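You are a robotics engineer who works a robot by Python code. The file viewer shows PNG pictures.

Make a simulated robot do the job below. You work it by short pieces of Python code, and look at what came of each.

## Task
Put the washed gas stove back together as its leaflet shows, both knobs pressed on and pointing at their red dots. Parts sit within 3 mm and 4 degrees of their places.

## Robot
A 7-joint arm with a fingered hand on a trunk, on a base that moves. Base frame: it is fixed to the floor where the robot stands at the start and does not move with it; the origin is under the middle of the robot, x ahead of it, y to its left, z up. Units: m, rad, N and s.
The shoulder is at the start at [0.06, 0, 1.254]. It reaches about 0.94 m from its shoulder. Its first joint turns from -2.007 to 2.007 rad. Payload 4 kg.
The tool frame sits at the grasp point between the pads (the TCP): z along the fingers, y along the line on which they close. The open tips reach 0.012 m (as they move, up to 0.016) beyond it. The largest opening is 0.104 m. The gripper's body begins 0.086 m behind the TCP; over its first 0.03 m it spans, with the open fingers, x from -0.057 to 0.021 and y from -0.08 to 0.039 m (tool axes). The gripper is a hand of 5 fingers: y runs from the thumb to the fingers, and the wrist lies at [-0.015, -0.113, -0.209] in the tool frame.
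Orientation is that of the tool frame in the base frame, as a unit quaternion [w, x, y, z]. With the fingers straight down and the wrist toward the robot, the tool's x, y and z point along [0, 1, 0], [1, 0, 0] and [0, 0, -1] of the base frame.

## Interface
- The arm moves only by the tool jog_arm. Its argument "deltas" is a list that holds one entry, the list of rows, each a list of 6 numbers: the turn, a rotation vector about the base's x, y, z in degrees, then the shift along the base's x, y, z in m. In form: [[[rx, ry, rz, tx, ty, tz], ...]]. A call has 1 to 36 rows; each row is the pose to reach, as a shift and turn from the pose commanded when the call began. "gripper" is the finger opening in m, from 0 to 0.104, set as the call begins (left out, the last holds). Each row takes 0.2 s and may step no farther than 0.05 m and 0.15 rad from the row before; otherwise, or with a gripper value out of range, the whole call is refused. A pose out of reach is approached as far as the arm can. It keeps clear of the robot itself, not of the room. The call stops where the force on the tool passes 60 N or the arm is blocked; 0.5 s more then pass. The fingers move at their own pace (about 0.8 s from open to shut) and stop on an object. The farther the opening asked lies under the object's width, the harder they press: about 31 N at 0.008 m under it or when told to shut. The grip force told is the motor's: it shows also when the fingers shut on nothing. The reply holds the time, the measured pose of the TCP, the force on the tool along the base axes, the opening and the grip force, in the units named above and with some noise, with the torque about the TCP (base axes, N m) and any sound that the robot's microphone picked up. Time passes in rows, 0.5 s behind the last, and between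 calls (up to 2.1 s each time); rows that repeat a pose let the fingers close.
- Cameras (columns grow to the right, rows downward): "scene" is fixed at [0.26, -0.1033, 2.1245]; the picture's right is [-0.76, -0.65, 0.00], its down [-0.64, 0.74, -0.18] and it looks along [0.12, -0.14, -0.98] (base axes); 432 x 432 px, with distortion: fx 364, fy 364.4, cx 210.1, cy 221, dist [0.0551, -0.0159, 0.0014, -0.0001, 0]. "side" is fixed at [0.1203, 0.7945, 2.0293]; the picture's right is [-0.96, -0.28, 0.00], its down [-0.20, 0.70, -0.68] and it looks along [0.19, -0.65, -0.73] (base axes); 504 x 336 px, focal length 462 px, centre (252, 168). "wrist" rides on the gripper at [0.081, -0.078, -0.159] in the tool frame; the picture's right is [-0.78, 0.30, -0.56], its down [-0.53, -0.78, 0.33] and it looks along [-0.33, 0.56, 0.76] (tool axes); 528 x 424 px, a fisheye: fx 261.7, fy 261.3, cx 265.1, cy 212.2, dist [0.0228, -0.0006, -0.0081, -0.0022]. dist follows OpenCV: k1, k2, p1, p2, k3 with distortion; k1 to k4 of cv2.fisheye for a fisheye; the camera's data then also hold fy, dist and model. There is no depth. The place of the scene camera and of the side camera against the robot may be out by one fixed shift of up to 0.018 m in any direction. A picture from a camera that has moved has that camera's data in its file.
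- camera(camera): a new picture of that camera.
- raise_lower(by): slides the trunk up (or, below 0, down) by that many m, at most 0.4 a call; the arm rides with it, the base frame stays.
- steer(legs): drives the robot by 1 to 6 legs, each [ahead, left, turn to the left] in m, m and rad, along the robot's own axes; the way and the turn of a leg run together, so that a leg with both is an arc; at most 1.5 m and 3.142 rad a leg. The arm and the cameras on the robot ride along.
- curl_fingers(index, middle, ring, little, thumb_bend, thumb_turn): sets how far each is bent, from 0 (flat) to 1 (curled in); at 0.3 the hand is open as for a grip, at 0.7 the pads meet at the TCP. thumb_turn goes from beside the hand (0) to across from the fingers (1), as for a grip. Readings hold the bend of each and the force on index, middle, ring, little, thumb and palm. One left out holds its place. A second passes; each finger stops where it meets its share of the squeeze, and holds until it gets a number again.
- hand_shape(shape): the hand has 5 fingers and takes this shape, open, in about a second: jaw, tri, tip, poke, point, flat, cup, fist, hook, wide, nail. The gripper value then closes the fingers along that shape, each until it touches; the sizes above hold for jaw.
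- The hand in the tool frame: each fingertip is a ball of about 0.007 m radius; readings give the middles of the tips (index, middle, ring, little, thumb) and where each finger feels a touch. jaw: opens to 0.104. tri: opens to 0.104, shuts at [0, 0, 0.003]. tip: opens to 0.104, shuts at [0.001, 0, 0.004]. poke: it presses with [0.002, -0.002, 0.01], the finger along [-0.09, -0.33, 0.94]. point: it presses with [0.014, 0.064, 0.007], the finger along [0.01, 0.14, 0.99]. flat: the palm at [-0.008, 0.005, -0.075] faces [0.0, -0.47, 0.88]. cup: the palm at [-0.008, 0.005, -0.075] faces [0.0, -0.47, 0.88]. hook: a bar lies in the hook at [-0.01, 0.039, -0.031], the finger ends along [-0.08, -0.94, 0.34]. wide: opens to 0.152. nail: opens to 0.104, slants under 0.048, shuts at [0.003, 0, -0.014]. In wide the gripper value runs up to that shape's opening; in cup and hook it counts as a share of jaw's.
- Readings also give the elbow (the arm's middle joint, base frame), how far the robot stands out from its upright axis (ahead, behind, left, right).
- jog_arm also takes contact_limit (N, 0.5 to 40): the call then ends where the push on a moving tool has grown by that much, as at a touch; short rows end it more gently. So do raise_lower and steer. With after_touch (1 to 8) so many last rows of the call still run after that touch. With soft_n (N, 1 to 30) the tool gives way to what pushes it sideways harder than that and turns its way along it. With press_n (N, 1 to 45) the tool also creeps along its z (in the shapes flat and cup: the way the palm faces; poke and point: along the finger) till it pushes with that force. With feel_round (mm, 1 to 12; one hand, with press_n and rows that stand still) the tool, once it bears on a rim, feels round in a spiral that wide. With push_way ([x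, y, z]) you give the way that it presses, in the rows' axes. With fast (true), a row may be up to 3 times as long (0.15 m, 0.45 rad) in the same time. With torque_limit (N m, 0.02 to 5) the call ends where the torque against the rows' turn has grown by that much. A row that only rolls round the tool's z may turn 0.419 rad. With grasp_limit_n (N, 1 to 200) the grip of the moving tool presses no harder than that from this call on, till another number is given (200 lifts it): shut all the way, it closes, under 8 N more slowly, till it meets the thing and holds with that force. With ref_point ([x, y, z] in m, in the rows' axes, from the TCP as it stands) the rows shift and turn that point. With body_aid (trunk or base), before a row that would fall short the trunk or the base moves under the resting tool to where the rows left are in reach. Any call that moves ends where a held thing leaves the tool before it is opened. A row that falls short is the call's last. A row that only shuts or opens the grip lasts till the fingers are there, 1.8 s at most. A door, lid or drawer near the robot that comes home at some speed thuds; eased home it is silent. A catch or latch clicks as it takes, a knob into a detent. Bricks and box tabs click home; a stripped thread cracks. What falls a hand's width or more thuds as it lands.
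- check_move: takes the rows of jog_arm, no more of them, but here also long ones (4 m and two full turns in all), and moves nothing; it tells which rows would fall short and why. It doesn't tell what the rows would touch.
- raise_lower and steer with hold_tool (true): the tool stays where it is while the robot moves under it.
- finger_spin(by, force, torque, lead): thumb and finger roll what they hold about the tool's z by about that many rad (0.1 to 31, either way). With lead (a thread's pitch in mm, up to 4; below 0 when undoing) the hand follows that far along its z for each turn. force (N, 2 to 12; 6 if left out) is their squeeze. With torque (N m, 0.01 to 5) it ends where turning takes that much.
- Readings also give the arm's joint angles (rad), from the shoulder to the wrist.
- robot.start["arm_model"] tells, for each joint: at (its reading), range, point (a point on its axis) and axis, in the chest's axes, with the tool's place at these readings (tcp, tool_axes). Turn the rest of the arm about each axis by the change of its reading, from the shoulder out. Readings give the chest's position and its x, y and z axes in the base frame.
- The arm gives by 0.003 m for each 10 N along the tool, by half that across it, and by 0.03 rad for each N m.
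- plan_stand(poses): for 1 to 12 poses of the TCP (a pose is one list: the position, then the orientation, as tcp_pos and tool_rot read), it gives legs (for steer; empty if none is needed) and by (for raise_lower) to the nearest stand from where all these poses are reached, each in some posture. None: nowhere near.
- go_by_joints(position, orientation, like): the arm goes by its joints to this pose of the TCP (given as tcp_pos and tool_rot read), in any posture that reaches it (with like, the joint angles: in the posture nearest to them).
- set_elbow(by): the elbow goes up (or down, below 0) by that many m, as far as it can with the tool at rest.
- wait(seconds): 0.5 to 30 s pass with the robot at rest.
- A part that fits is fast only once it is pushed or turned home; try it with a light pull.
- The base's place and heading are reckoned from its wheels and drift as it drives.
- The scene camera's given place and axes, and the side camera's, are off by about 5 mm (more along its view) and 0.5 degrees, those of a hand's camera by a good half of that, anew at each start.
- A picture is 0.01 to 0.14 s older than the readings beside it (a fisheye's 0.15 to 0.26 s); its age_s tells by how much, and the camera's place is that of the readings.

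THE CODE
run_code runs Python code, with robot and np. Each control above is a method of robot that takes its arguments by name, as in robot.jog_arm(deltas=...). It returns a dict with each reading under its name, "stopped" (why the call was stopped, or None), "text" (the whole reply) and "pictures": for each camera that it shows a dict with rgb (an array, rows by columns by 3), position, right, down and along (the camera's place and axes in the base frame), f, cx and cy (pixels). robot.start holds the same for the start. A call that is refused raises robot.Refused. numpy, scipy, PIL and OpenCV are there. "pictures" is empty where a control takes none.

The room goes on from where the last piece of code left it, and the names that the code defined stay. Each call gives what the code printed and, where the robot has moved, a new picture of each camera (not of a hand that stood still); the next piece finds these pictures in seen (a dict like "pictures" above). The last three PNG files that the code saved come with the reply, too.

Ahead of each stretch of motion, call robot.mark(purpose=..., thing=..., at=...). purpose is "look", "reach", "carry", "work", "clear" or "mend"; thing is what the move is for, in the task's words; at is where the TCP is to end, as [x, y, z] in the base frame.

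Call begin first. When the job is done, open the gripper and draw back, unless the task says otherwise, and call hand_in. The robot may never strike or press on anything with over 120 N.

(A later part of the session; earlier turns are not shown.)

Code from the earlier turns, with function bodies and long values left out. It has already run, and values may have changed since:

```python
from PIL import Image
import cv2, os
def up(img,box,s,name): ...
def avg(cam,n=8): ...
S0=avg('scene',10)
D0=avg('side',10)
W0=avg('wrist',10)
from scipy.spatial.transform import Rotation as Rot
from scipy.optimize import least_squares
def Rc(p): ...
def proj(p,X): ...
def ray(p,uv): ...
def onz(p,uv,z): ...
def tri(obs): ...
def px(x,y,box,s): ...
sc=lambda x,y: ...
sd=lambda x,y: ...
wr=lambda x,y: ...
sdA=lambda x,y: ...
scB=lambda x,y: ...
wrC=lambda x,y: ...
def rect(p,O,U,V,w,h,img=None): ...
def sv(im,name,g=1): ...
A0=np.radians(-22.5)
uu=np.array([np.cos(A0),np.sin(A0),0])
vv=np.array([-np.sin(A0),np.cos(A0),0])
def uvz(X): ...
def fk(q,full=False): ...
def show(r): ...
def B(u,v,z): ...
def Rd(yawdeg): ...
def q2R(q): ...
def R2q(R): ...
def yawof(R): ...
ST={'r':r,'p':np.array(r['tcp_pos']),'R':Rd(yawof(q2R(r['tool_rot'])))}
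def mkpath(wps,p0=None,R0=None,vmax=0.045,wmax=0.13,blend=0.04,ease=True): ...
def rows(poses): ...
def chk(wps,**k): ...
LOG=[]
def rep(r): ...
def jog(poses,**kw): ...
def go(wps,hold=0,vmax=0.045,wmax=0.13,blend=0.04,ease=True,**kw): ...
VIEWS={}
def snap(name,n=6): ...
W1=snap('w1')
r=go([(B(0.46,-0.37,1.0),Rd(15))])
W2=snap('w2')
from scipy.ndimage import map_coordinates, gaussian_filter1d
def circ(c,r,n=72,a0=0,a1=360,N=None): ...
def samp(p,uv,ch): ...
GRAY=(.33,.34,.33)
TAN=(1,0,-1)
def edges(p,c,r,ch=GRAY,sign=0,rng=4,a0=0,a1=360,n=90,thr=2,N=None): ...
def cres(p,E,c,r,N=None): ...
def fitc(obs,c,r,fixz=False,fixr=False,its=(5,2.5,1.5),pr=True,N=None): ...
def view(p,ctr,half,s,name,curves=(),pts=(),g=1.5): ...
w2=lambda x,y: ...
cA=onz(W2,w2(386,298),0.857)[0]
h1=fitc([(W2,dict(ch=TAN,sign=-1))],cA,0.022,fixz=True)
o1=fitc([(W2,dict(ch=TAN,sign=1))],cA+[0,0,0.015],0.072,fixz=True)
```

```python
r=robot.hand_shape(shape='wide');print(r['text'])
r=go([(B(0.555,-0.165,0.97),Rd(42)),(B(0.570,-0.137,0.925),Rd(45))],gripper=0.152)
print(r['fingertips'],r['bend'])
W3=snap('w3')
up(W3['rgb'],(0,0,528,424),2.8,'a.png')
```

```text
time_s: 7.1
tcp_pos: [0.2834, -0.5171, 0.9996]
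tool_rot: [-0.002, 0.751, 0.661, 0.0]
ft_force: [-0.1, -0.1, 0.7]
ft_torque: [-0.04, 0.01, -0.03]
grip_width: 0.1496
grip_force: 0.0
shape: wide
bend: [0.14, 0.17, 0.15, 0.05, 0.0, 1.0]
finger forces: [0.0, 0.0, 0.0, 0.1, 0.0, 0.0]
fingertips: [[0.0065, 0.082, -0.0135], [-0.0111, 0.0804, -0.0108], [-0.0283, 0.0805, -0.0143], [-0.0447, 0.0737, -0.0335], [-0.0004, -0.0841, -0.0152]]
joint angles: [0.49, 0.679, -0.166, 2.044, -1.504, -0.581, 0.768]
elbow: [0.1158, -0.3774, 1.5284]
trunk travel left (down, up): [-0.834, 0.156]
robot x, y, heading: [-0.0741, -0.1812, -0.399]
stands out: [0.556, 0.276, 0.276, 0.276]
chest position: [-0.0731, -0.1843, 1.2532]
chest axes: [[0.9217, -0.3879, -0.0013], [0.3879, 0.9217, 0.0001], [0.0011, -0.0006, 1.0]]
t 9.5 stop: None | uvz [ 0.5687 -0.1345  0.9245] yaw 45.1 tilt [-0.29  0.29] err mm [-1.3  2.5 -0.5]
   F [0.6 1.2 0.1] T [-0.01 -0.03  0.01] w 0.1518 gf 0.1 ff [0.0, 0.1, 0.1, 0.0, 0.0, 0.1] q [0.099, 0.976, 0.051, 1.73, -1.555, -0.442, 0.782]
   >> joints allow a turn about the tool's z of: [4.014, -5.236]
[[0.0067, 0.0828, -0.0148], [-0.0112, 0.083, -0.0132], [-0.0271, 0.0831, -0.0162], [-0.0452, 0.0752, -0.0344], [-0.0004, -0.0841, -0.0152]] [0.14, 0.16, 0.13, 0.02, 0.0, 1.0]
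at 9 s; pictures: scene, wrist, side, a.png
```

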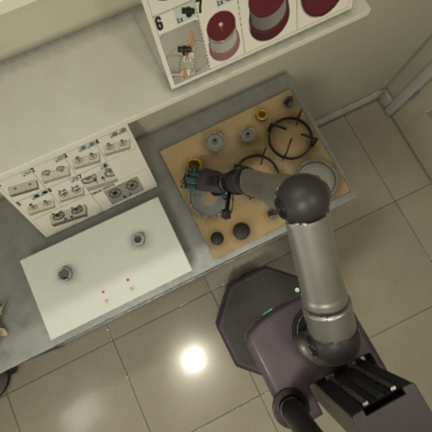

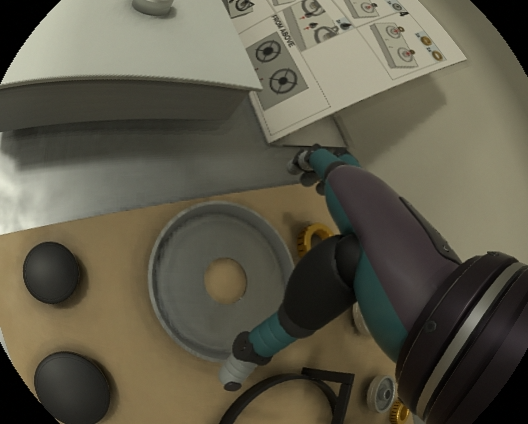

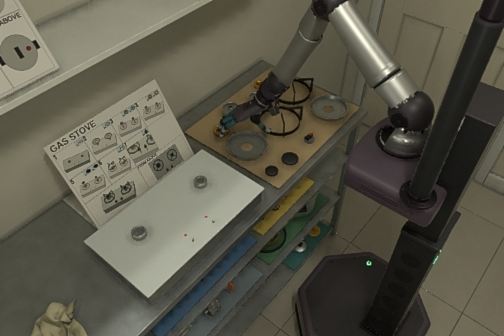

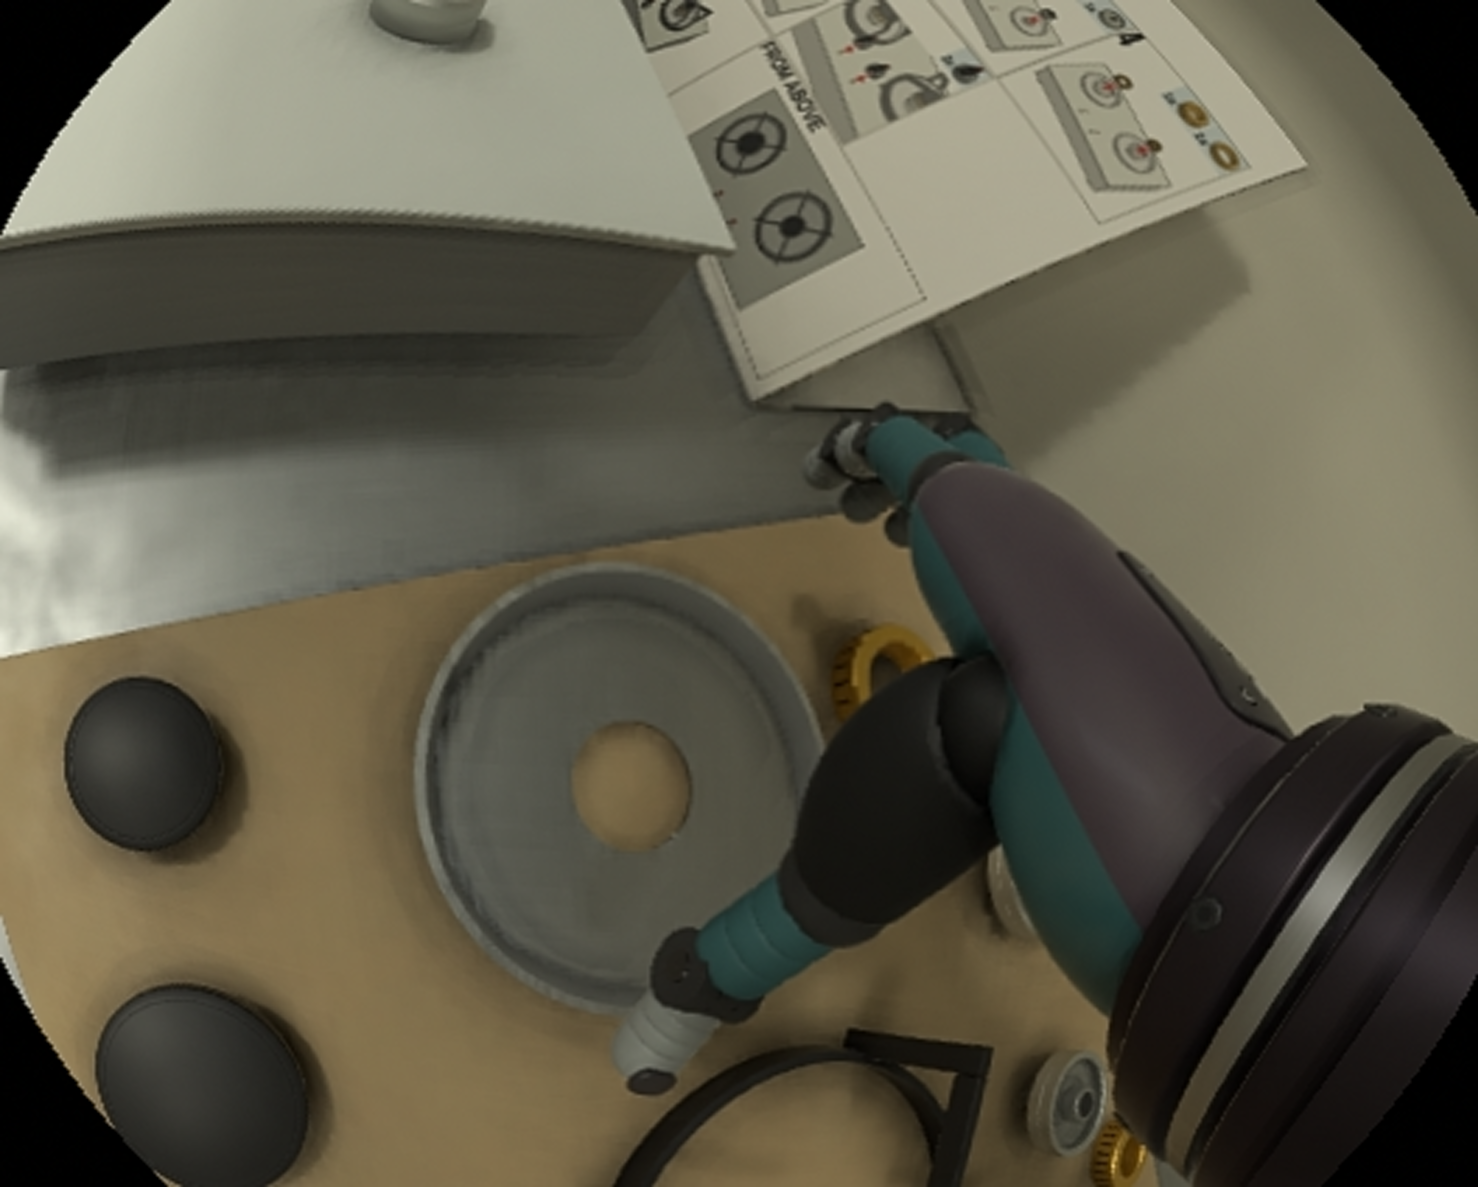

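```python
h1=fitc([(W2,dict(ch=TAN,sign=-1)),(W3,dict(ch=TAN,sign=-1))],cA,0.0217)
o1=fitc([(W2,dict(ch=TAN,sign=1,a0=-60,a1=140)),(W3,dict(ch=TAN,sign=1,a0=10,a1=220))],cA+[0,0,0.015],0.075)
o2=fitc([(W2,dict(ch=GRAY,sign=-1,a0=150,a1=330)),(W3,dict(ch=TAN,sign=1,a0=10,a1=220))],o1[0],0.075)
def tipsw(r):
    return np.array(r['tcp_pos'])+np.array(r['fingertips'])@q2R(r['tool_rot']).T
def ball(p,c,r=0.007):
    d=c-np.asarray(p['position']);d/=np.linalg.norm(d);return circ(c,r,24,N=d)
view(W3,cA,(100,100),6,'a.png',[circ(*h1[:2]),circ(*o1[:2])])
T=tipsw(r)
view(W3,T[4],(40,50),10,'b.png',[ball(W3,t) for t in T])
view(W3,T[1],(40,40),12,'c.png',[ball(W3,t) for t in T],g=2)
```

```text
c [ 0.5639 -0.1412  0.8658] r 0.0214 n [90, 90] med 0.25
c [ 0.564  -0.1415  0.8787] r 0.0735 n [72, 90] med 0.13
c [ 0.564  -0.1415  0.879 ] r 0.0735 n [88, 90] med 0.13
a.png origin (127, 174) scale 6
b.png origin (194, 326) scale 10
c.png origin (268, 142) scale 12
at 9 s; pictures: a.png, b.png, c.png
```

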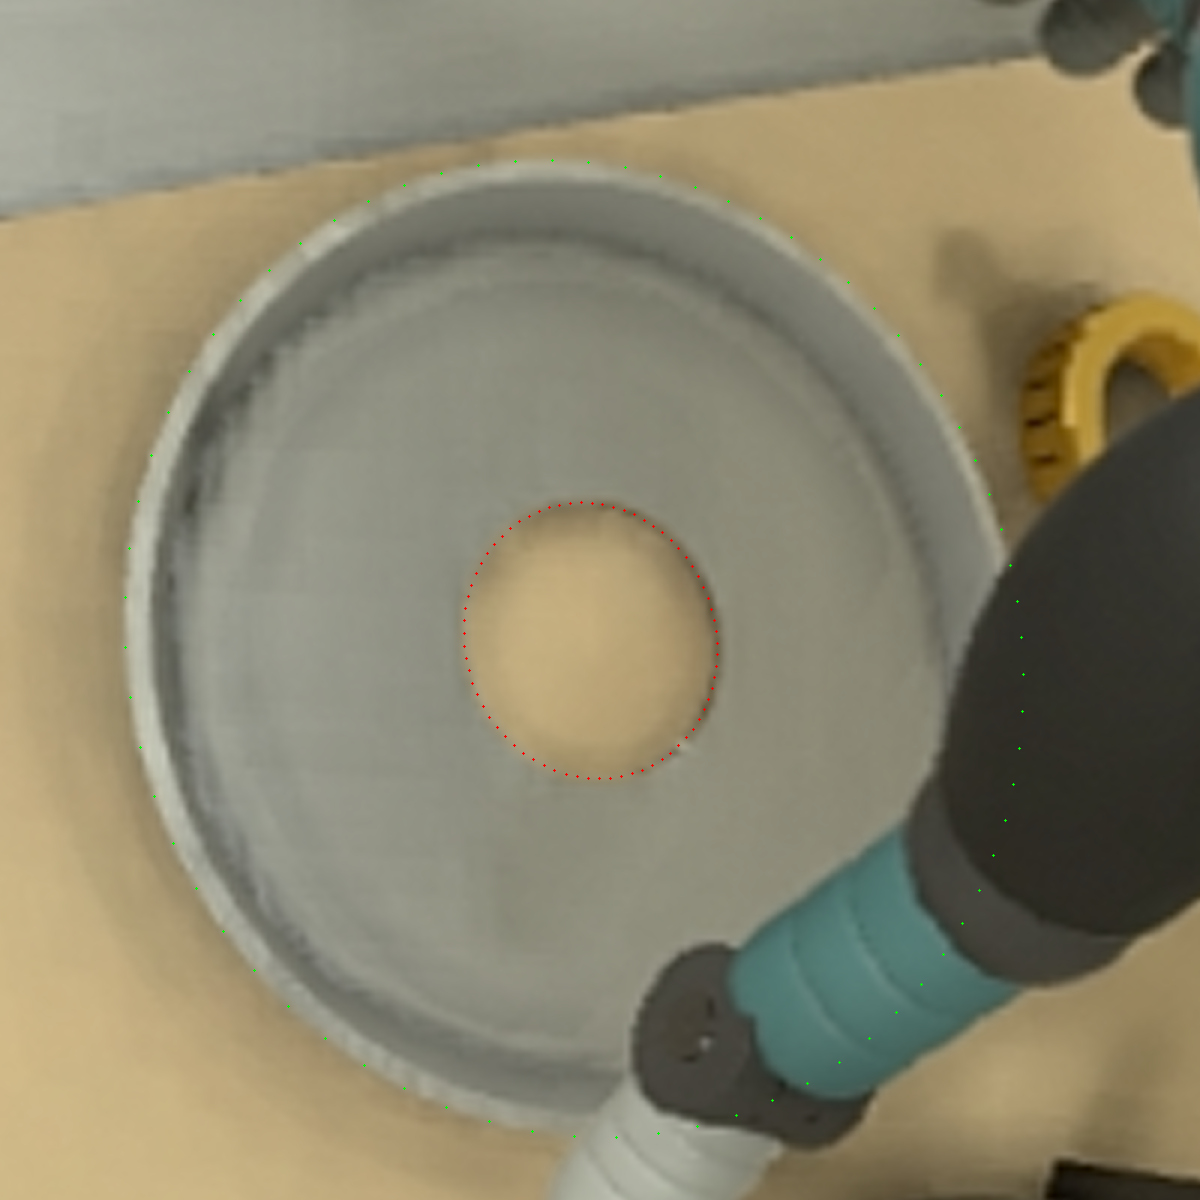

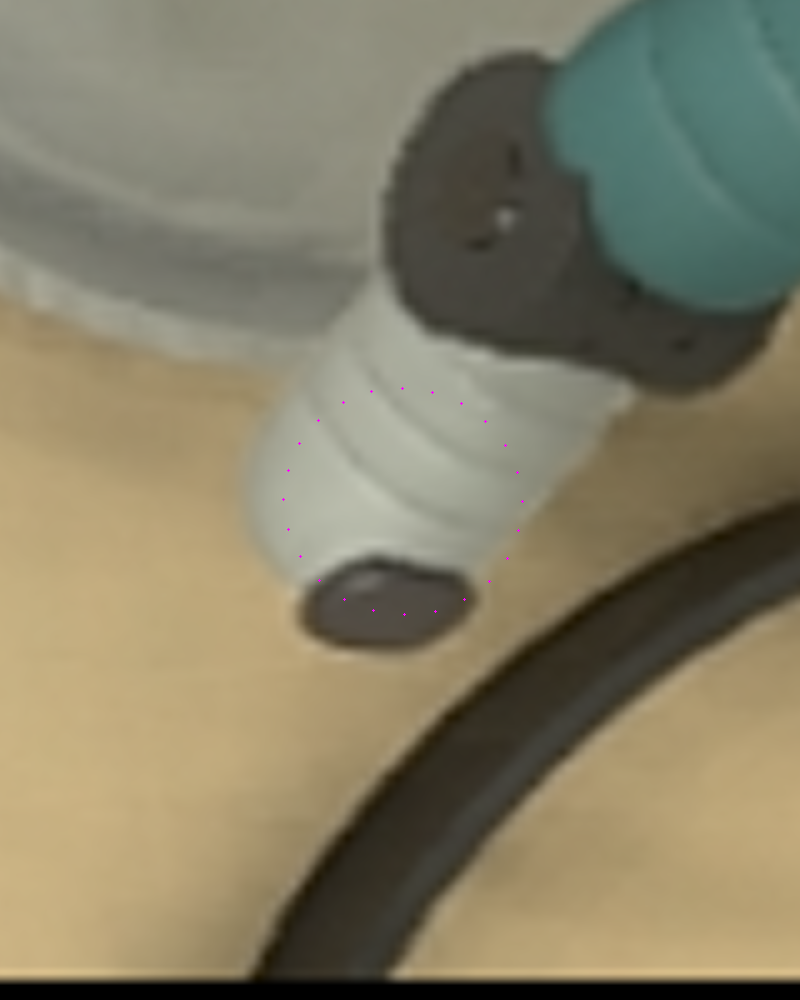

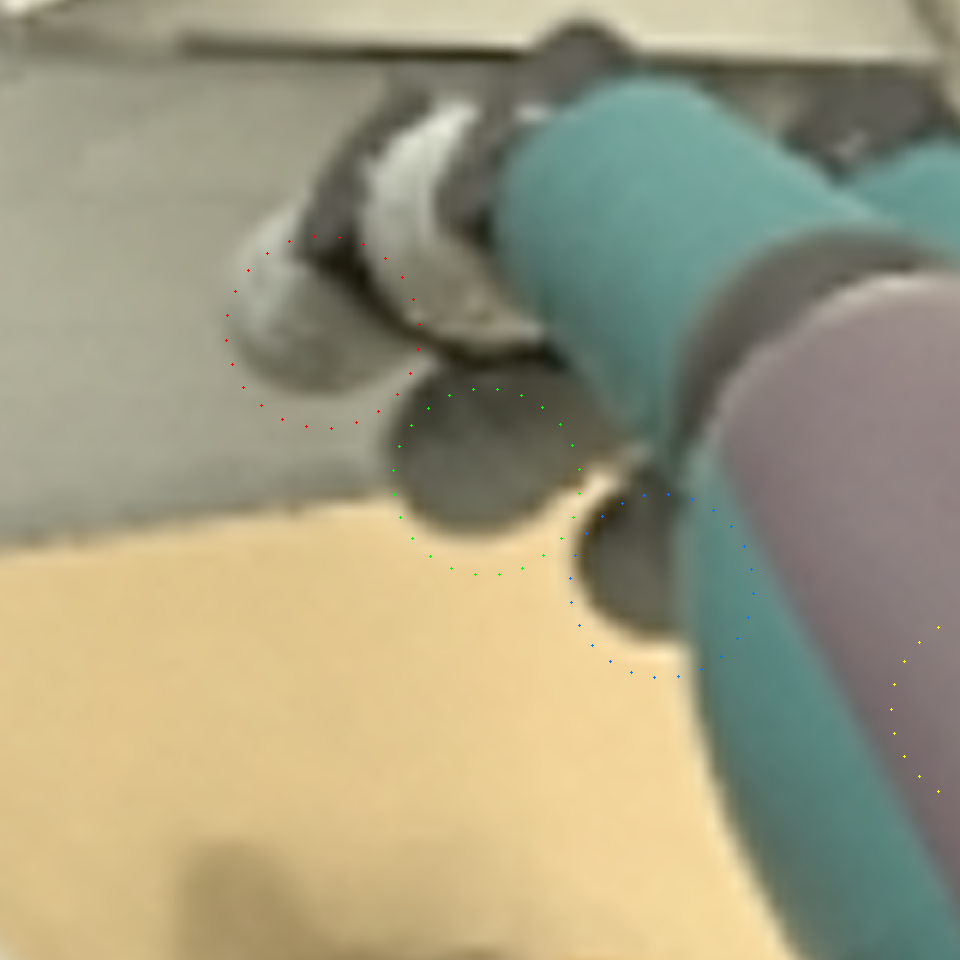

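```python
ims=[]
for p in (W0,W1,W2,W3):
    pass
Tj=tipsw(W2['r'])
view(W1,tipsw(W1['r'])[1],(36,30),14,'a.png',[ball(W1,t) for t in tipsw(W1['r'])],g=2)
view(W1,tipsw(W1['r'])[4],(30,30),14,'b.png',[ball(W1,t) for t in tipsw(W1['r'])],g=2)
up(W1['rgb'],(60,0,310,160),6,'c.png')
# nominal camera in tool
for p in (W1,W2,W3):
    R=q2R(p['r']['tool_rot']);print(R.T@(p['position']-np.array(p['r']['tcp_pos'])),(Rc(p)@R).ravel())
```

```text
a.png origin (253, 179) scale 14
b.png origin (204, 305) scale 14
[ 0.0819 -0.0783 -0.1595] [-0.775   0.296  -0.5584 -0.5357 -0.7764  0.3319 -0.3353  0.5564  0.7603]
[ 0.0831 -0.0791 -0.1592] [-0.7746  0.2943 -0.5598 -0.5351 -0.7768  0.332  -0.3372  0.5567  0.7592]
[ 0.0815 -0.0783 -0.1588] [-0.7752  0.2965 -0.5578 -0.5356 -0.7767  0.3314 -0.335   0.5557  0.7609]
at 9 s; pictures: a.png, b.png, c.png
```

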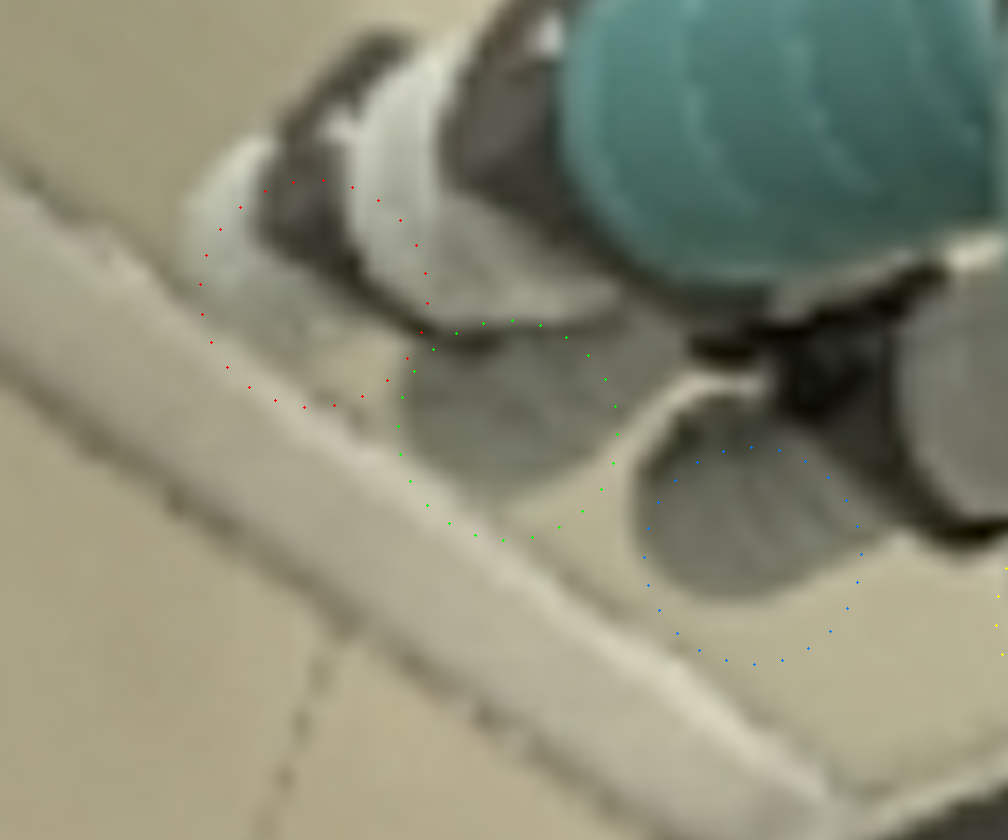

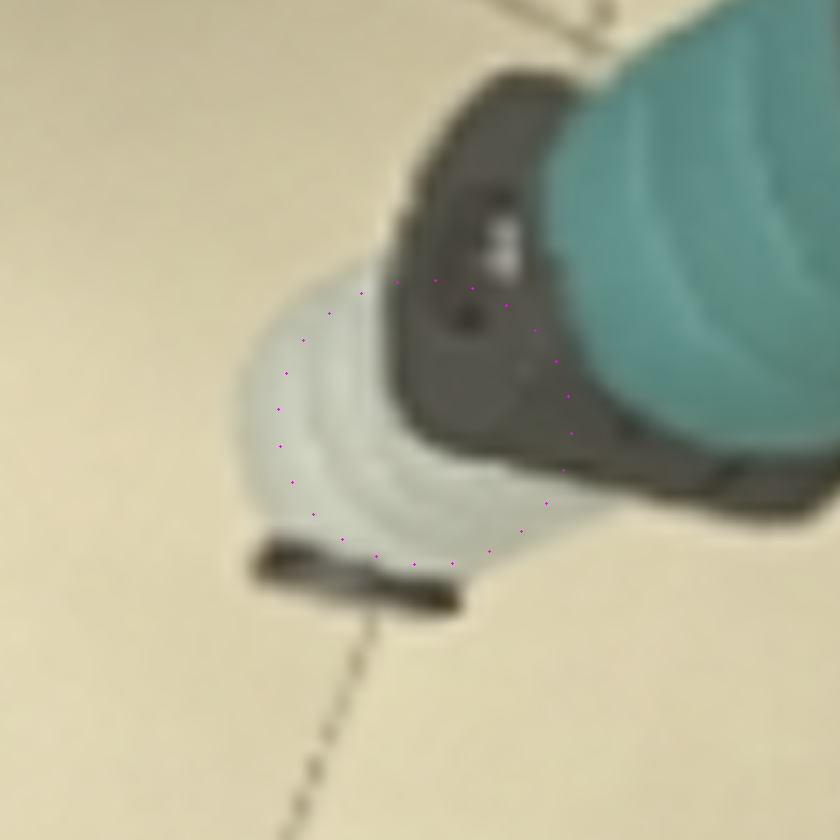

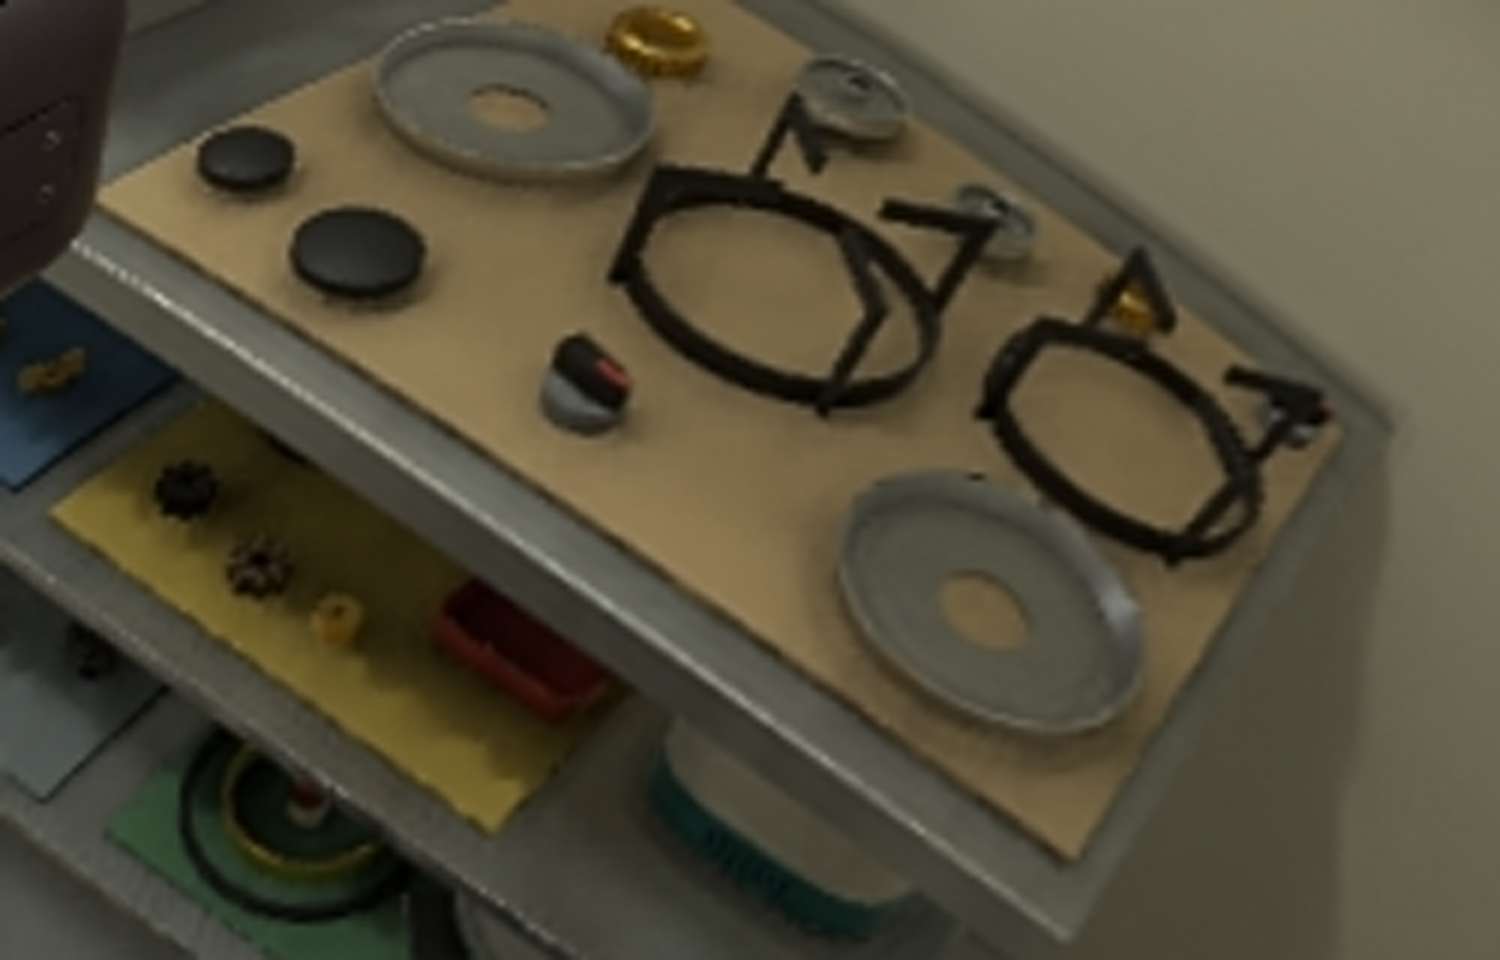

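```python
def corr(p,d,w=None):
    """apply camera-frame correction d=(rot3,trans3), then world correction w=(rot3,trans3) about the camera"""
    q=dict(p);R=Rc(p);pos=np.asarray(p['position'])+R.T@d[3:6]
    R=Rot.from_rotvec(d[:3]).as_matrix().T@R
    if w is not None:
        R=R@Rot.from_rotvec(w[:3]).as_matrix().T;pos=pos+w[3:]
    q['position']=pos;q['right'],q['down'],q['along']=R;return q
HAND=np.array([[262,186],[300,160],[335,155],[365,165],[528,250],[528,424],[395,424],[392,360],[350,312],[300,332],[262,347],[222,352],[216,325],[262,290],[285,255],[325,228],[290,218]],np.int32)
HANDW=np.array([[282,160],[310,138],[360,145],[528,250],[528,424],[395,424],[392,360],[350,312],[305,342],[275,368],[240,398],[215,390],[215,360],[240,325],[275,305],[290,260],[325,228],[315,200],[285,185]],np.int32)
def mkmask(p,polys):
    m=np.ones(p['rgb'].shape[:2],np.uint8)
    for P_ in polys: cv2.fillPoly(m,[np.asarray(P_,np.int32)],0)
    if p.get('model')=='fisheye':
        Y,X=np.mgrid[:m.shape[0],:m.shape[1]];m[np.hypot(X-p['cx'],Y-p['cy'])>282]=0
    m[:5]=0;m[-5:]=0;m[:,:5]=0;m[:,-5:]=0
    p['mask']=m
for p in (W0,W1,W2): mkmask(p,[HAND])
mkmask(W3,[HANDW]);mkmask(S0,[]);mkmask(D0,[[[355,90],[355,130],[380,130],[380,90]]])
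def cedges(p,P0,P1,Po,ch,sign,rng,thr=2):
    a=proj(p,P0);t=proj(p,P1)-a;nr=np.stack([t[:,1],-t[:,0]],1);nr/=np.linalg.norm(nr,axis=1,keepdims=True)
    nr*=np.sign(np.sum(nr*(proj(p,Po)-a),1))[:,None]
    s=np.arange(-rng-1,rng+1.001,.125)
    v=samp(p,a[:,None,:]+s[None,:,None]*nr[:,None,:],ch)
    d=gaussian_filter1d(v,4,axis=1,order=1)*8;d=np.abs(d) if sign==0 else d*sign
    d[:,:8]=-1;d[:,-8:]=-1;i=d.argmax(1);ok=(d.max(1)>thr)&(i>8)&(i<len(s)-9)
    E=a+s[i][:,None]*nr
    return E[ok&inmask(p,E)]
def inmask(p,E):
    m=p['mask'];x=np.clip(np.round(E[:,0]).astype(int),0,m.shape[1]-1);y=np.clip(np.round(E[:,1]).astype(int),0,m.shape[0]-1)
    return m[y,x]>0
def lres(p,E,A,Bp):
    n=np.cross(A-p['position'],Bp-p['position']);n/=np.linalg.norm(n);return ray(p,E)@n*p['f']
def rectc(x): # centre u,v, half u, half v, angle, z
    c,s=np.cos(x[4]),np.sin(x[4])
    return [B(x[0]+c*a*x[2]-s*b*x[3],x[1]+s*a*x[2]+c*b*x[3],x[5]) for a,b in((-1,-1),(1,-1),(1,1),(-1,1))] # FR,BR,BL,FL
class BA:
    def __init__(s): s.x={};s.sig={};s.x0={};s.views={};s.obs=[];s.pts=[];s.extra=[]
    def par(s,k,v,sig): s.x[k]=np.array(v,float);s.x0[k]=np.array(v,float);s.sig[k]=np.broadcast_to(np.array(sig,float),s.x[k].shape).copy()
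    def addview(s,n,p,cam,sr=0.0007,st=0.0003):
        s.views[n]=(p,cam);s.par('v'+n,np.zeros(6),[sr]*3+[st]*3)
    def cam(s,n,x=None):
        x=s.x if x is None else x;p,c=s.views[n];w=x['v'+n].copy()
        if c!='wrist' or n=='w0':
            q=corr(p,x[c],w);Rz=Rot.from_rotvec([0,0,x['odo'][2]]).as_matrix()
            q['position']=Rz@(q['position']+(x['shift'] if c!='wrist' else 0))+np.r_[x['odo'][:2],0]
            for k in('right','down','along'): q[k]=Rz@q[k]
            return q
        return corr(p,x[c],w)
    def geom(s,o,p,x):
        if o['t']=='circ': v=x[o['k']];return B(*v[:3]),v[3]
        C=rectc(x[o['k']]);A,Bp=C[o['i']].copy(),C[(o['i']+1)%4].copy();ctr=np.mean(C,0);out=(A+Bp)/2-ctr;out/=np.linalg.norm(out)
        if o['k']=='board' and (p['position']-A)@out>0: A[2]-=x['thick'][0];Bp[2]-=x['thick'][0]
        return A,Bp,out
    def extract(s,rng,only=None):
        for o in s.obs:
            if o.get('frozen') or (only and o['v'] not in only): continue
            p=s.cam(o['v']);g=s.geom(o,p,s.x)
            if o['t']=='circ':
                a0,a1=o.get('a',(0,360));n=o.get('n',40)
                o['E']=cedges(p,circ(g[0],g[1],n,a0,a1),circ(g[0],g[1],n,a0+1,a1+1),circ(g[0],g[1]*1.02,n,a0,a1),o['ch'],o['s'],rng)
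            else:
                t=np.linspace(*o.get('a',(.03,.97)),o.get('n',30))[:,None];P0=g[0]+t*(g[1]-g[0])
                o['E']=cedges(p,P0,P0+(g[1]-g[0])*1e-3,P0+g[2]*1e-3,o['ch'],o['s'],rng)
    def res(s,x,detail=False):
        cams={n:s.cam(n,x) for n in s.views};out=[]
        for o in s.obs:
            if len(o['E'])==0: out.append(np.zeros(0));continue
            p=cams[o['v']];g=s.geom(o,p,x)
            out.append((cres(p,o['E'],*g) if o['t']=='circ' else lres(p,o['E'],g[0],g[1]))/o.get('sg',0.5))
        if detail: return out
        r=np.concatenate(out) if out else np.zeros(0);r=np.sign(r)*np.sqrt(np.log1p(r*r))
        ex=[np.atleast_1d(f(x,cams)) for f in s.extra]
        return np.concatenate([r]+ex+[(x[k]-s.x0[k])/s.sig[k] for k in x])
    def solve(s,free=None):
        keys=[k for k in s.x if free is None or k in free];sz=np.cumsum([0]+[len(s.x[k]) for k in keys])
        def un(v):
            x=dict(s.x)
            for i,k in enumerate(keys): x[k]=v[sz[i]:sz[i+1]]*1e-3
            return x
        so=least_squares(lambda v:s.res(un(v)),np.concatenate([s.x[k] for k in keys])*1e3,max_nfev=12,diff_step=None)
        s.x=un(so.x);C=np.sqrt(np.diag(np.linalg.inv(so.jac.T@so.jac)));s.sd={k:C[sz[i]:sz[i+1]] for i,k in enumerate(keys)}
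    def report(s,obs=True):
        if obs:
            for o,r in zip(s.obs,s.res(s.x,True)):
                if len(r): print(o['v'],o['k'],o.get('i',''),len(r),'%.2f/%.2f'%(np.median(r)*o.get('sg',.5),np.median(np.abs(r))*o.get('sg',.5)),end=' | ')
            print()
        for k in s.x: print(k,np.round(s.x[k]*1e3,1),np.round(s.sd[k],1) if k in s.sd else '')
ba=BA()
ba.par('wrist',np.zeros(6),[.005]*3+[.002,.002,.004]);ba.par('scene',np.zeros(6),[.008]*3+[.004,.004,.01]);ba.par('side',np.zeros(6),[.008]*3+[.004,.004,.01])
ba.par('shift',np.zeros(3),.008);ba.par('odo',np.zeros(3),[.004,.004,.006]);ba.par('thick',[.002],.002)
for n,p,c in(('w0',W0,'wrist'),('w1',W1,'wrist'),('w2',W2,'wrist'),('w3',W3,'wrist'),('s',S0,'scene'),('d',D0,'side')): ba.addview(n,p,c)
ba.par('board',[.583,-.327,.22,.272,0,.857],.1);ba.par('stove',[.497,.267,.135,.238,-.02,.937],.1)
ba.par('holeA',[.567,-.138,.861,.0215],.1);ba.par('rimA',[.567,-.138,.875,.074],.1)
ba.par('holeB',[.450,-.504,.860,.0215],.1);ba.par('rimB',[.450,-.504,.874,.074],.1)
for v in ba.views:
    for i in range(4): ba.obs.append(dict(t='line',k='board',i=i,v=v,ch=TAN,s=-1))
    for k in 'AB':
        if v in('w3',) and k=='B': continue
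        ba.obs.append(dict(t='circ',k='hole'+k,v=v,ch=TAN,s=-1,n=30 if v in('w2','w3') else 12))
        ba.obs.append(dict(t='circ',k='rim'+k,v=v,ch=TAN,s=1,n=40 if v in('w2','w3') else 20,sg=.7))
for v,ii in(('s',range(4)),('d',range(4)),('w0',(0,1,3)),('w3',(1,))):
    for i in ii: ba.obs.append(dict(t='line',k='stove',i=i,v=v,ch=GRAY,s=-1,a=(.03,.97) if v in 'sd' or i==0 else ((.03,.15) if i==1 else (.6,.97))))
# fingertip centres seen (pixels)
def tipobs(vn,i,uv,sg):
    p=ba.views[vn][0];t=np.array(p['r']['fingertips'][i]);tc=RCT@(t-PCT)
    def f(x,cams):
        q=corr(dict(p,position=np.zeros(3),right=np.array([1.,0,0]),down=np.array([0,1.,0]),along=np.array([0,0,1.])),x['wrist'])
        return (proj(q,tc)[0]-uv)/sg
    return f
Ts=[]
for r_ in LOG+[robot.start]:
    p=r_['pictures']['wrist'];R=q2R(r_['tool_rot']);Ts.append(np.r_[R.T@(p['position']-np.array(r_['tcp_pos'])),(Rc(p)@R).ravel()]);print(Ts[-1])
PCT=np.mean(Ts,0)[:3];u_,_,vt_=np.linalg.svd(np.mean(Ts,0)[3:].reshape(3,3));RCT=u_@vt_
TIPS=[tipobs('w3',0,px(320,302,(268,142),12),.8),tipobs('w3',1,px(474,447,(268,142),12),.8),tipobs('w3',2,px(660,553,(268,142),12),.8),
      tipobs('w1',1,px(505,395,(253,179),14),.8),tipobs('w1',2,px(738,497,(253,179),14),.8),tipobs('w1',0,px(292,240,(253,179),14),1.),
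      tipobs('w1',4,px(385,412,(204,305),14),1.2),tipobs('w3',4,px(368,485,(194,326),10),1.2)]
print([np.round(f(ba.x,None),1) for f in TIPS])
import time;t0=time.time()
for rng in (6,3,2):
    ba.extract(rng);ba.solve()
ba.report();print(time.time()-t0)
print([np.round(f(ba.x,None),1) for f in TIPS])
```

```text
Traceback (most recent call last):
  File "code13", line 113, in <module>
    p=r_['pictures']['wrist'];R=q2R(r_['tool_rot']);Ts.append(np.r_[R.T@(p['position']-np.array(r_['tcp_pos'])),(Rc(p)@R).ravel()]);print(Ts[-1])
      ~~~~~~~~~~~~~~^^^^^^^^^
KeyError: 'wrist'
at 9 s; pictures: none, as the robot has not moved
```

```python
Ts=[]
for p,r_ in [(p,p['r']) for p in (W1,W2,W3)]+[(robot.start['pictures']['wrist'],robot.start)]:
    R=q2R(r_['tool_rot']);Ts.append(np.r_[R.T@(p['position']-np.array(r_['tcp_pos'])),(Rc(p)@R).ravel()]);print(Ts[-1])
PCT=np.array([0.0811,-0.0784,-0.159]);u_,_,vt_=np.linalg.svd(np.mean(Ts,0)[3:].reshape(3,3));RCT=u_@vt_
TIPS=[tipobs('w3',0,px(320,302,(268,142),12),.8),tipobs('w3',1,px(474,447,(268,142),12),.8),tipobs('w3',2,px(660,553,(268,142),12),.8),
      tipobs('w1',1,px(505,395,(253,179),14),.8),tipobs('w1',2,px(738,497,(253,179),14),.8),tipobs('w1',0,px(292,240,(253,179),14),1.),
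      tipobs('w1',4,px(385,412,(204,305),14),1.2),tipobs('w3',4,px(368,485,(194,326),10),1.2)]
print([np.round(f(ba.x,None),1) for f in TIPS])
import time;t0=time.time()
for rng in (6,3,2):
    ba.extract(rng);ba.solve()
ba.report();print(time.time()-t0)
print([np.round(f(ba.x,None),1) for f in TIPS])
```

```text
[ 0.0819 -0.0783 -0.1595 -0.775   0.296  -0.5584 -0.5357 -0.7764  0.3319 -0.3353  0.5564  0.7603]
[ 0.0831 -0.0791 -0.1592 -0.7746  0.2943 -0.5598 -0.5351 -0.7768  0.332  -0.3372  0.5567  0.7592]
[ 0.0815 -0.0783 -0.1588 -0.7752  0.2965 -0.5578 -0.5356 -0.7767  0.3314 -0.335   0.5557  0.7609]
[ 0.0801 -0.079  -0.1586 -0.7747  0.2963 -0.5586 -0.5357 -0.7768  0.3311 -0.3358  0.5558  0.7605]
[array([-0.7,  2.9]), array([0.3, 3.3]), array([-0.8,  3.2]), array([-0.2,  2. ]), array([0.9, 4.1]), array([1.1, 2.9]), array([1.8, 0. ]), array([2.1, 1.1])]
w0 board 1 15 -0.13/0.13 | w0 board 2 28 -0.00/0.06 | w0 board 3 25 0.01/0.11 | w0 holeA  12 0.25/0.25 | w0 rimA  19 0.13/0.26 | w0 holeB  8 0.09/0.25 | w0 rimB  5 0.54/0.54 | w1 board 0 30 0.00/0.12 | w1 board 1 16 0.02/0.10 | w1 board 2 13 0.01/0.11 | w1 board 3 30 0.09/0.12 | w1 holeA  12 0.27/0.27 | w1 rimA  15 0.11/0.14 | w1 holeB  12 0.01/0.06 | w1 rimB  20 0.16/0.22 | w2 board 0 13 0.00/0.23 | w2 board 1 16 0.12/0.12 | w2 board 2 24 -0.01/0.12 | w2 board 3 24 -0.02/0.11 | w2 holeA  30 0.13/0.14 | w2 rimA  32 0.02/0.14 | w2 holeB  21 -0.11/0.11 | w2 rimB  23 -0.03/0.24 | w3 board 2 21 -0.01/0.12 | w3 holeA  30 -0.13/0.13 | w3 rimA  27 0.01/0.11 | s board 0 30 -0.01/0.10 | s board 1 30 0.00/0.01 | s board 2 30 0.01/0.12 | s board 3 30 0.00/0.01 | s holeA  12 0.13/0.13 | s rimA  20 -0.12/0.13 | s holeB  12 0.18/0.18 | s rimB  20 -0.03/0.12 | d board 0 17 -0.01/0.14 | d board 1 30 0.01/0.06 | d board 2 30 0.01/0.11 |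 d board 3 28 -0.01/0.01 | d holeA  12 0.14/0.14 | d rimA  20 -0.12/0.13 | d holeB  12 0.37/0.37 | d rimB  20 -0.03/0.12 | s stove 0 30 -0.00/0.00 | s stove 1 30 0.01/0.01 | s stove 2 30 0.00/0.00 | s stove 3 30 -0.01/0.06 | d stove 0 30 0.00/0.00 | d stove 1 24 0.01/0.12 | d stove 2 30 -0.00/0.00 | d stove 3 30 -0.00/0.01 | w0 stove 0 30 -0.00/0.12 | w0 stove 1 30 -0.00/0.11 | w0 stove 3 30 -0.00/0.00 | w3 stove 1 30 0.00/0.12 | 
wrist [-0.7  1.4 -1.2  0.2  0.2 -0.4] [1.3 1.2 1.5 1.6 1.4 2.6]
scene [-3.6  0.2  1.7  1.8  0.6  5.8] [2.8 2.6 2.3 3.2 3.3 5. ]
side [ 0.6  0.8 -5.2 -0.8 -0.6 -0.9] [1.8 2.3 2.  3.1 3.2 5.4]
shift [-2.9 -3.7 -2. ] [4.  3.7 5.1]
odo [ 4.7 -1.  -5.1] [1.  1.  1.4]
thick [3.2] [0.6]
vw0 [-0.2 -0.6 -0.1  0.  -0.   0.1] [0.7 0.6 0.7 0.3 0.3 0.3]
vw1 [-0.3  0.   0.1  0.  -0.   0. ] [0.6 0.6 0.6 0.3 0.3 0.3]
vw2 [ 0.4  0.6  0.5 -0.1  0.  -0.1] [0.6 0.6 0.6 0.3 0.3 0.3]
vw3 [ 0.1  0.1 -0.4  0.  -0.  -0.1] [0.7 0.7 0.6 0.3 0.3 0.3]
vs [ 0.  0. -0. -0. -0. -0.] [0.7 0.7 0.7 0.3 0.3 0.3]
vd [-0.  0.  0.  0. -0.  0.] [0.7 0.7 0.7 0.3 0.3 0.3]
board [ 578.  -327.4  218.9  268.4   -4.3  862.5] [1.9 1.5 0.6 0.6 2.  3. ]
stove [497.5 260.5 134.8 239.5 -20.7 939.3] [1.7 1.4 0.4 0.6 2.3 2.9]
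holeA [ 563.9 -141.9  865.8   21.2] [1.8 1.3 3.  0.1]
rimA [ 563.7 -141.9  879.2   73.2] [1.7 1.3 3.  0.3]
holeB [ 445.  -503.9  865.6   20.6] [1.8 1.6 3.  0.2]
rimB [ 445.5 -503.9  877.7   73.8] [1.9 1.6 3.  0.3]
214.5314166545868
[array([-1.5,  2.4]), array([-0.5,  2.9]), array([-1.6,  2.8]), array([-1.1,  1.5]), array([0. , 3.6]), array([0.5, 2.5]), array([ 1.2, -0.6]), array([1.4, 0.3])]
at 9 s; pictures: none, as the robot has not moved
```

```python
ID=dict(position=np.zeros(3),right=np.array([1.,0,0]),down=np.array([0,1.,0]),along=np.array([0,0,1.]))
def rv2R(v): return cv2.Rodrigues(np.asarray(v,float))[0]
def campose(s,n,x):
    p,c=s.views[n]
    if '_R' not in p: p['_R']=Rc(p)
    R=p['_R'];d=x[c];w=x['v'+n];pos=p['position']+R.T@d[3:6]+w[3:];R=rv2R(d[:3]).T@R@rv2R(w[:3]).T
    if c!='wrist' or n=='w0':
        Rz=rv2R([0,0,x['odo'][2]]);pos=Rz@(pos+(x['shift'] if c!='wrist' else 0))+np.r_[x['odo'][:2],0];R=R@Rz.T
    return pos,R
def ores(s,o,x):
    pos,R=campose(s,o['v'],x);d=o['D']@R;f=s.views[o['v']][0]['f']
    if o['t']=='pt':
        e=B(*x[o['k']][:3])-pos;e/=np.linalg.norm(e);return (e-d[0])*f/o.get('sg',.5)
    g=s.geom(o,{'position':pos},x)
    if o['t']=='line':
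        n=np.cross(g[0]-pos,g[1]-pos);return d@n/np.linalg.norm(n)*f/o.get('sg',.5)
    c,r=g;X=pos+d*((c[2]-pos[2])/d[:,2])[:,None];q=X-c;q/=np.linalg.norm(q,axis=1,keepdims=True)
    tg=np.stack([-q[:,1],q[:,0],0*q[:,0]],1);n=np.cross(c+q*r-pos,tg);n/=np.linalg.norm(n,axis=1,keepdims=True)
    return np.sum(n*d,1)*f/o.get('sg',.5)
def solve(s,free=None,iters=5):
    keys=[k for k in s.x if free is None or k in free];sz=np.cumsum([0]+[len(s.x[k]) for k in keys]);ix={k:sz[i] for i,k in enumerate(keys)};n=sz[-1]
    terms=[]
    for o in s.obs:
        if len(o['E'])==0: continue
        p,c=s.views[o['v']];o['D']=ray(dict(p,**ID),o['E'])
        dep=[o['k'],c,'v'+o['v']]+(['thick'] if o['k']=='board' else [])+(['odo','shift'] if c!='wrist' or o['v']=='w0' else [])
        terms.append((lambda x,o=o:ores(s,o,x),dep,True))
    for f,dep in s.extra: terms.append((lambda x,f=f:np.atleast_1d(f(x,None)),dep,False))
    for it in range(iters):
        H=np.zeros((n,n));g=np.zeros(n)
        for k in keys:
            i=np.arange(len(s.x[k]))+ix[k];H[i,i]+=1/s.sig[k]**2;g[i]+=(s.x[k]-s.x0[k])/s.sig[k]**2
        for f,dep,rob in terms:
            dep=[k for k in dep if k in ix]
            if not dep: continue
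            r=f(s.x);cols=[];J=[]
            for k in dep:
                for j in range(len(s.x[k])):
                    x=dict(s.x);x[k]=s.x[k].copy();x[k][j]+=1e-6;J.append((f(x)-r)/1e-6);cols.append(ix[k]+j)
            J=np.array(J).T;w=1/(1+r*r) if rob else np.ones_like(r)
            H[np.ix_(cols,cols)]+=J.T@(J*w[:,None]);g[cols]+=J.T@(w*r)
        dx=-np.linalg.solve(H,g)
        for k in keys: s.x[k]=s.x[k]+dx[ix[k]:ix[k]+len(s.x[k])]
    C=np.sqrt(np.diag(np.linalg.inv(H)))*1e3;s.sd={k:C[ix[k]:ix[k]+len(s.x[k])] for k in keys}
def report(s,keys=None,views=None):
    for o in s.obs:
        if len(o['E']) and views and o['v'] in views:
            r=ores(s,o,s.x)*o.get('sg',.5);print(o['v'],o['k'],o.get('i',''),len(r),'%.2f/%.2f'%(np.median(r),np.median(np.abs(r))),end=' | ')
    if views: print()
    for k in (keys or s.x): print(k,np.round(s.x[k]*1e3,1),np.round(s.sd[k],1) if k in s.sd else '')
BA.solve=solve;BA.report=report
ba.extra=[(f,['wrist']) for f in TIPS]
t0=time.time();ba.solve();ba.extract(2);ba.solve();print(time.time()-t0)
ba.report(views=['w2','w3'])
print([np.round(f(ba.x,None),1) for f in TIPS])
```

```text
6.7708518505096436
w2 board 0 13 -0.01/0.23 | w2 board 1 16 0.13/0.13 | w2 board 2 24 0.01/0.12 | w2 board 3 24 0.02/0.10 | w2 holeA  30 -0.12/0.13 | w2 rimA  32 -0.01/0.12 | w2 holeB  21 0.12/0.14 | w2 rimB  23 0.11/0.22 | w3 board 2 21 0.00/0.13 | w3 holeA  30 0.13/0.13 | w3 rimA  27 0.02/0.14 | w3 stove 1 30 -0.00/0.11 | 
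wrist [-0.6  1.2 -0.7  0.3  1.9  2.4] [1.  1.1 1.  0.4 0.3 0.8]
scene [-3.3  0.5  2.3  2.1  0.1  5.9] [2.8 2.5 1.9 3.1 3.3 4.9]
side [ 0.7  1.  -4.6 -1.1 -0.  -1.1] [1.7 2.1 1.8 3.1 3.2 5.3]
shift [-2.  -4.  -3.2] [3.9 3.6 4.8]
odo [ 4.4 -0.8 -5.1] [0.9 0.9 1.4]
thick [3.1] [0.6]
vw0 [-0.2 -0.8 -0.1  0.   0.   0.2] [0.7 0.6 0.7 0.3 0.3 0.3]
vw1 [-0.3  0.1  0.   0.  -0.   0. ] [0.6 0.6 0.6 0.3 0.3 0.3]
vw2 [ 0.4  0.4  0.4  0.   0.  -0.1] [0.6 0.6 0.6 0.3 0.3 0.3]
vw3 [ 0.1  0.3 -0.4 -0.1 -0.  -0.1] [0.7 0.7 0.6 0.3 0.3 0.3]
vs [ 0.  0. -0. -0. -0. -0.] [0.7 0.7 0.7 0.3 0.3 0.3]
vd [-0.  0.  0.  0.  0.  0.] [0.7 0.7 0.7 0.3 0.3 0.3]
board [ 579.4 -328.8  219.3  268.9   -4.8  859.3] [0.9 0.4 0.4 0.4 1.4 1. ]
stove [499.  260.1 135.1 239.8 -21.2 936.3] [1.  0.9 0.3 0.5 1.9 0.9]
holeA [ 565.5 -143.   862.6   21.3] [0.8 0.4 1.  0.1]
rimA [ 565.3 -143.   875.9   73.3] [0.8 0.4 1.  0.2]
holeB [ 446.1 -505.6  862.5   20.6] [0.9 0.6 1.1 0.2]
rimB [ 446.5 -505.7  874.5   74. ] [0.9 0.7 1.1 0.3]
[array([-1.1, -0.6]), array([0.1, 0.2]), array([-0.8,  0.2]), array([-0.7, -0.9]), array([0.7, 1.4]), array([0.6, 0.4]), array([ 0.7, -0.9]), array([0.9, 0.7])]
at 9 s; pictures: none, as the robot has not moved
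```

```python
def tcpof(p):
    R=Rc(p).T@RCT; return np.asarray(p['position'])-R@PCT,R
def cam(p): return corr(p,ba.x['wrist'])
def now():
    p=robot.camera(camera='wrist')['pictures']['wrist'];return tcpof(p)
def pnow():
    p,R=now();print('now',uvz(p)[0],'yaw %.2f'%yawof(R),'tilt',np.round(np.degrees(uvz(R[:,2])[0][:2]),2),'err',np.round(1e3*uvz(p-ST['p'])[0],1));return p,R
p,R=pnow()
def rebase():
    """take the measured pose as the origin of the next rows"""
    ST['p'],ST['R']=now()
rebase()
cA=B(0.5654,-0.143,0)
Rg=Rd(45);pg=cA-Rg@np.array([-0.002,-0.0005,0])
r=go([(pg+[0,0,0.877],Rg)],vmax=0.025)
pnow()
W4=snap('w4');mkmask(W4,[HANDW])
c=fitc([(cam(W4),dict(ch=TAN,sign=-1))],B(*ba.x['holeA'][:3]),0.0213,fixz=True)
c2=fitc([(cam(W4),dict(ch=TAN,sign=1,a0=60,a1=210))],B(*ba.x['rimA'][:3]),0.0735,fixz=True,fixr=True)
T=tcpof(W4)[0]+np.array(r['fingertips'])@tcpof(W4)[1].T
print('tip radii',np.linalg.norm((T-c[0])[:,:2],axis=1)-0.007,'z',T[:,2])
```

```text
now [ 0.5682 -0.1342  0.9242] yaw 45.11 tilt [-0.36  0.29] err [-1.8  2.8 -0.8]
t 10.4 stop: None | uvz [ 0.5645 -0.141   0.878 ] yaw 45.1 tilt [ 0.2  -0.16] err mm [0.2 0.2 1. ]
   F [ 0.2 -0.3  0.3] T [-0.03  0.01 -0.01] w 0.1518 gf 0.1 ff [0.0, 0.1, 0.0, 0.1, 0.0, 0.1] q [0.14, 1.094, 0.084, 1.693, -1.405, -0.428, 0.571]
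   >> joints allow a turn about the tool's z of: [4.014, -5.236]
now [ 0.5646 -0.1409  0.8779] yaw 45.10 tilt [ 0.16 -0.08] err [0.2 0.3 0.9]
c [ 0.5631 -0.1438  0.8626] r 0.0210 n [90] med 0.23
c [ 0.5635 -0.1457  0.8759] r 0.0735 n [79] med 0.34
tip radii [0.0793 0.0797 0.0831 0.0828 0.074 ] z [0.8928 0.8912 0.8943 0.9125 0.893 ]
at 10 s; pictures: scene, wrist, side
```

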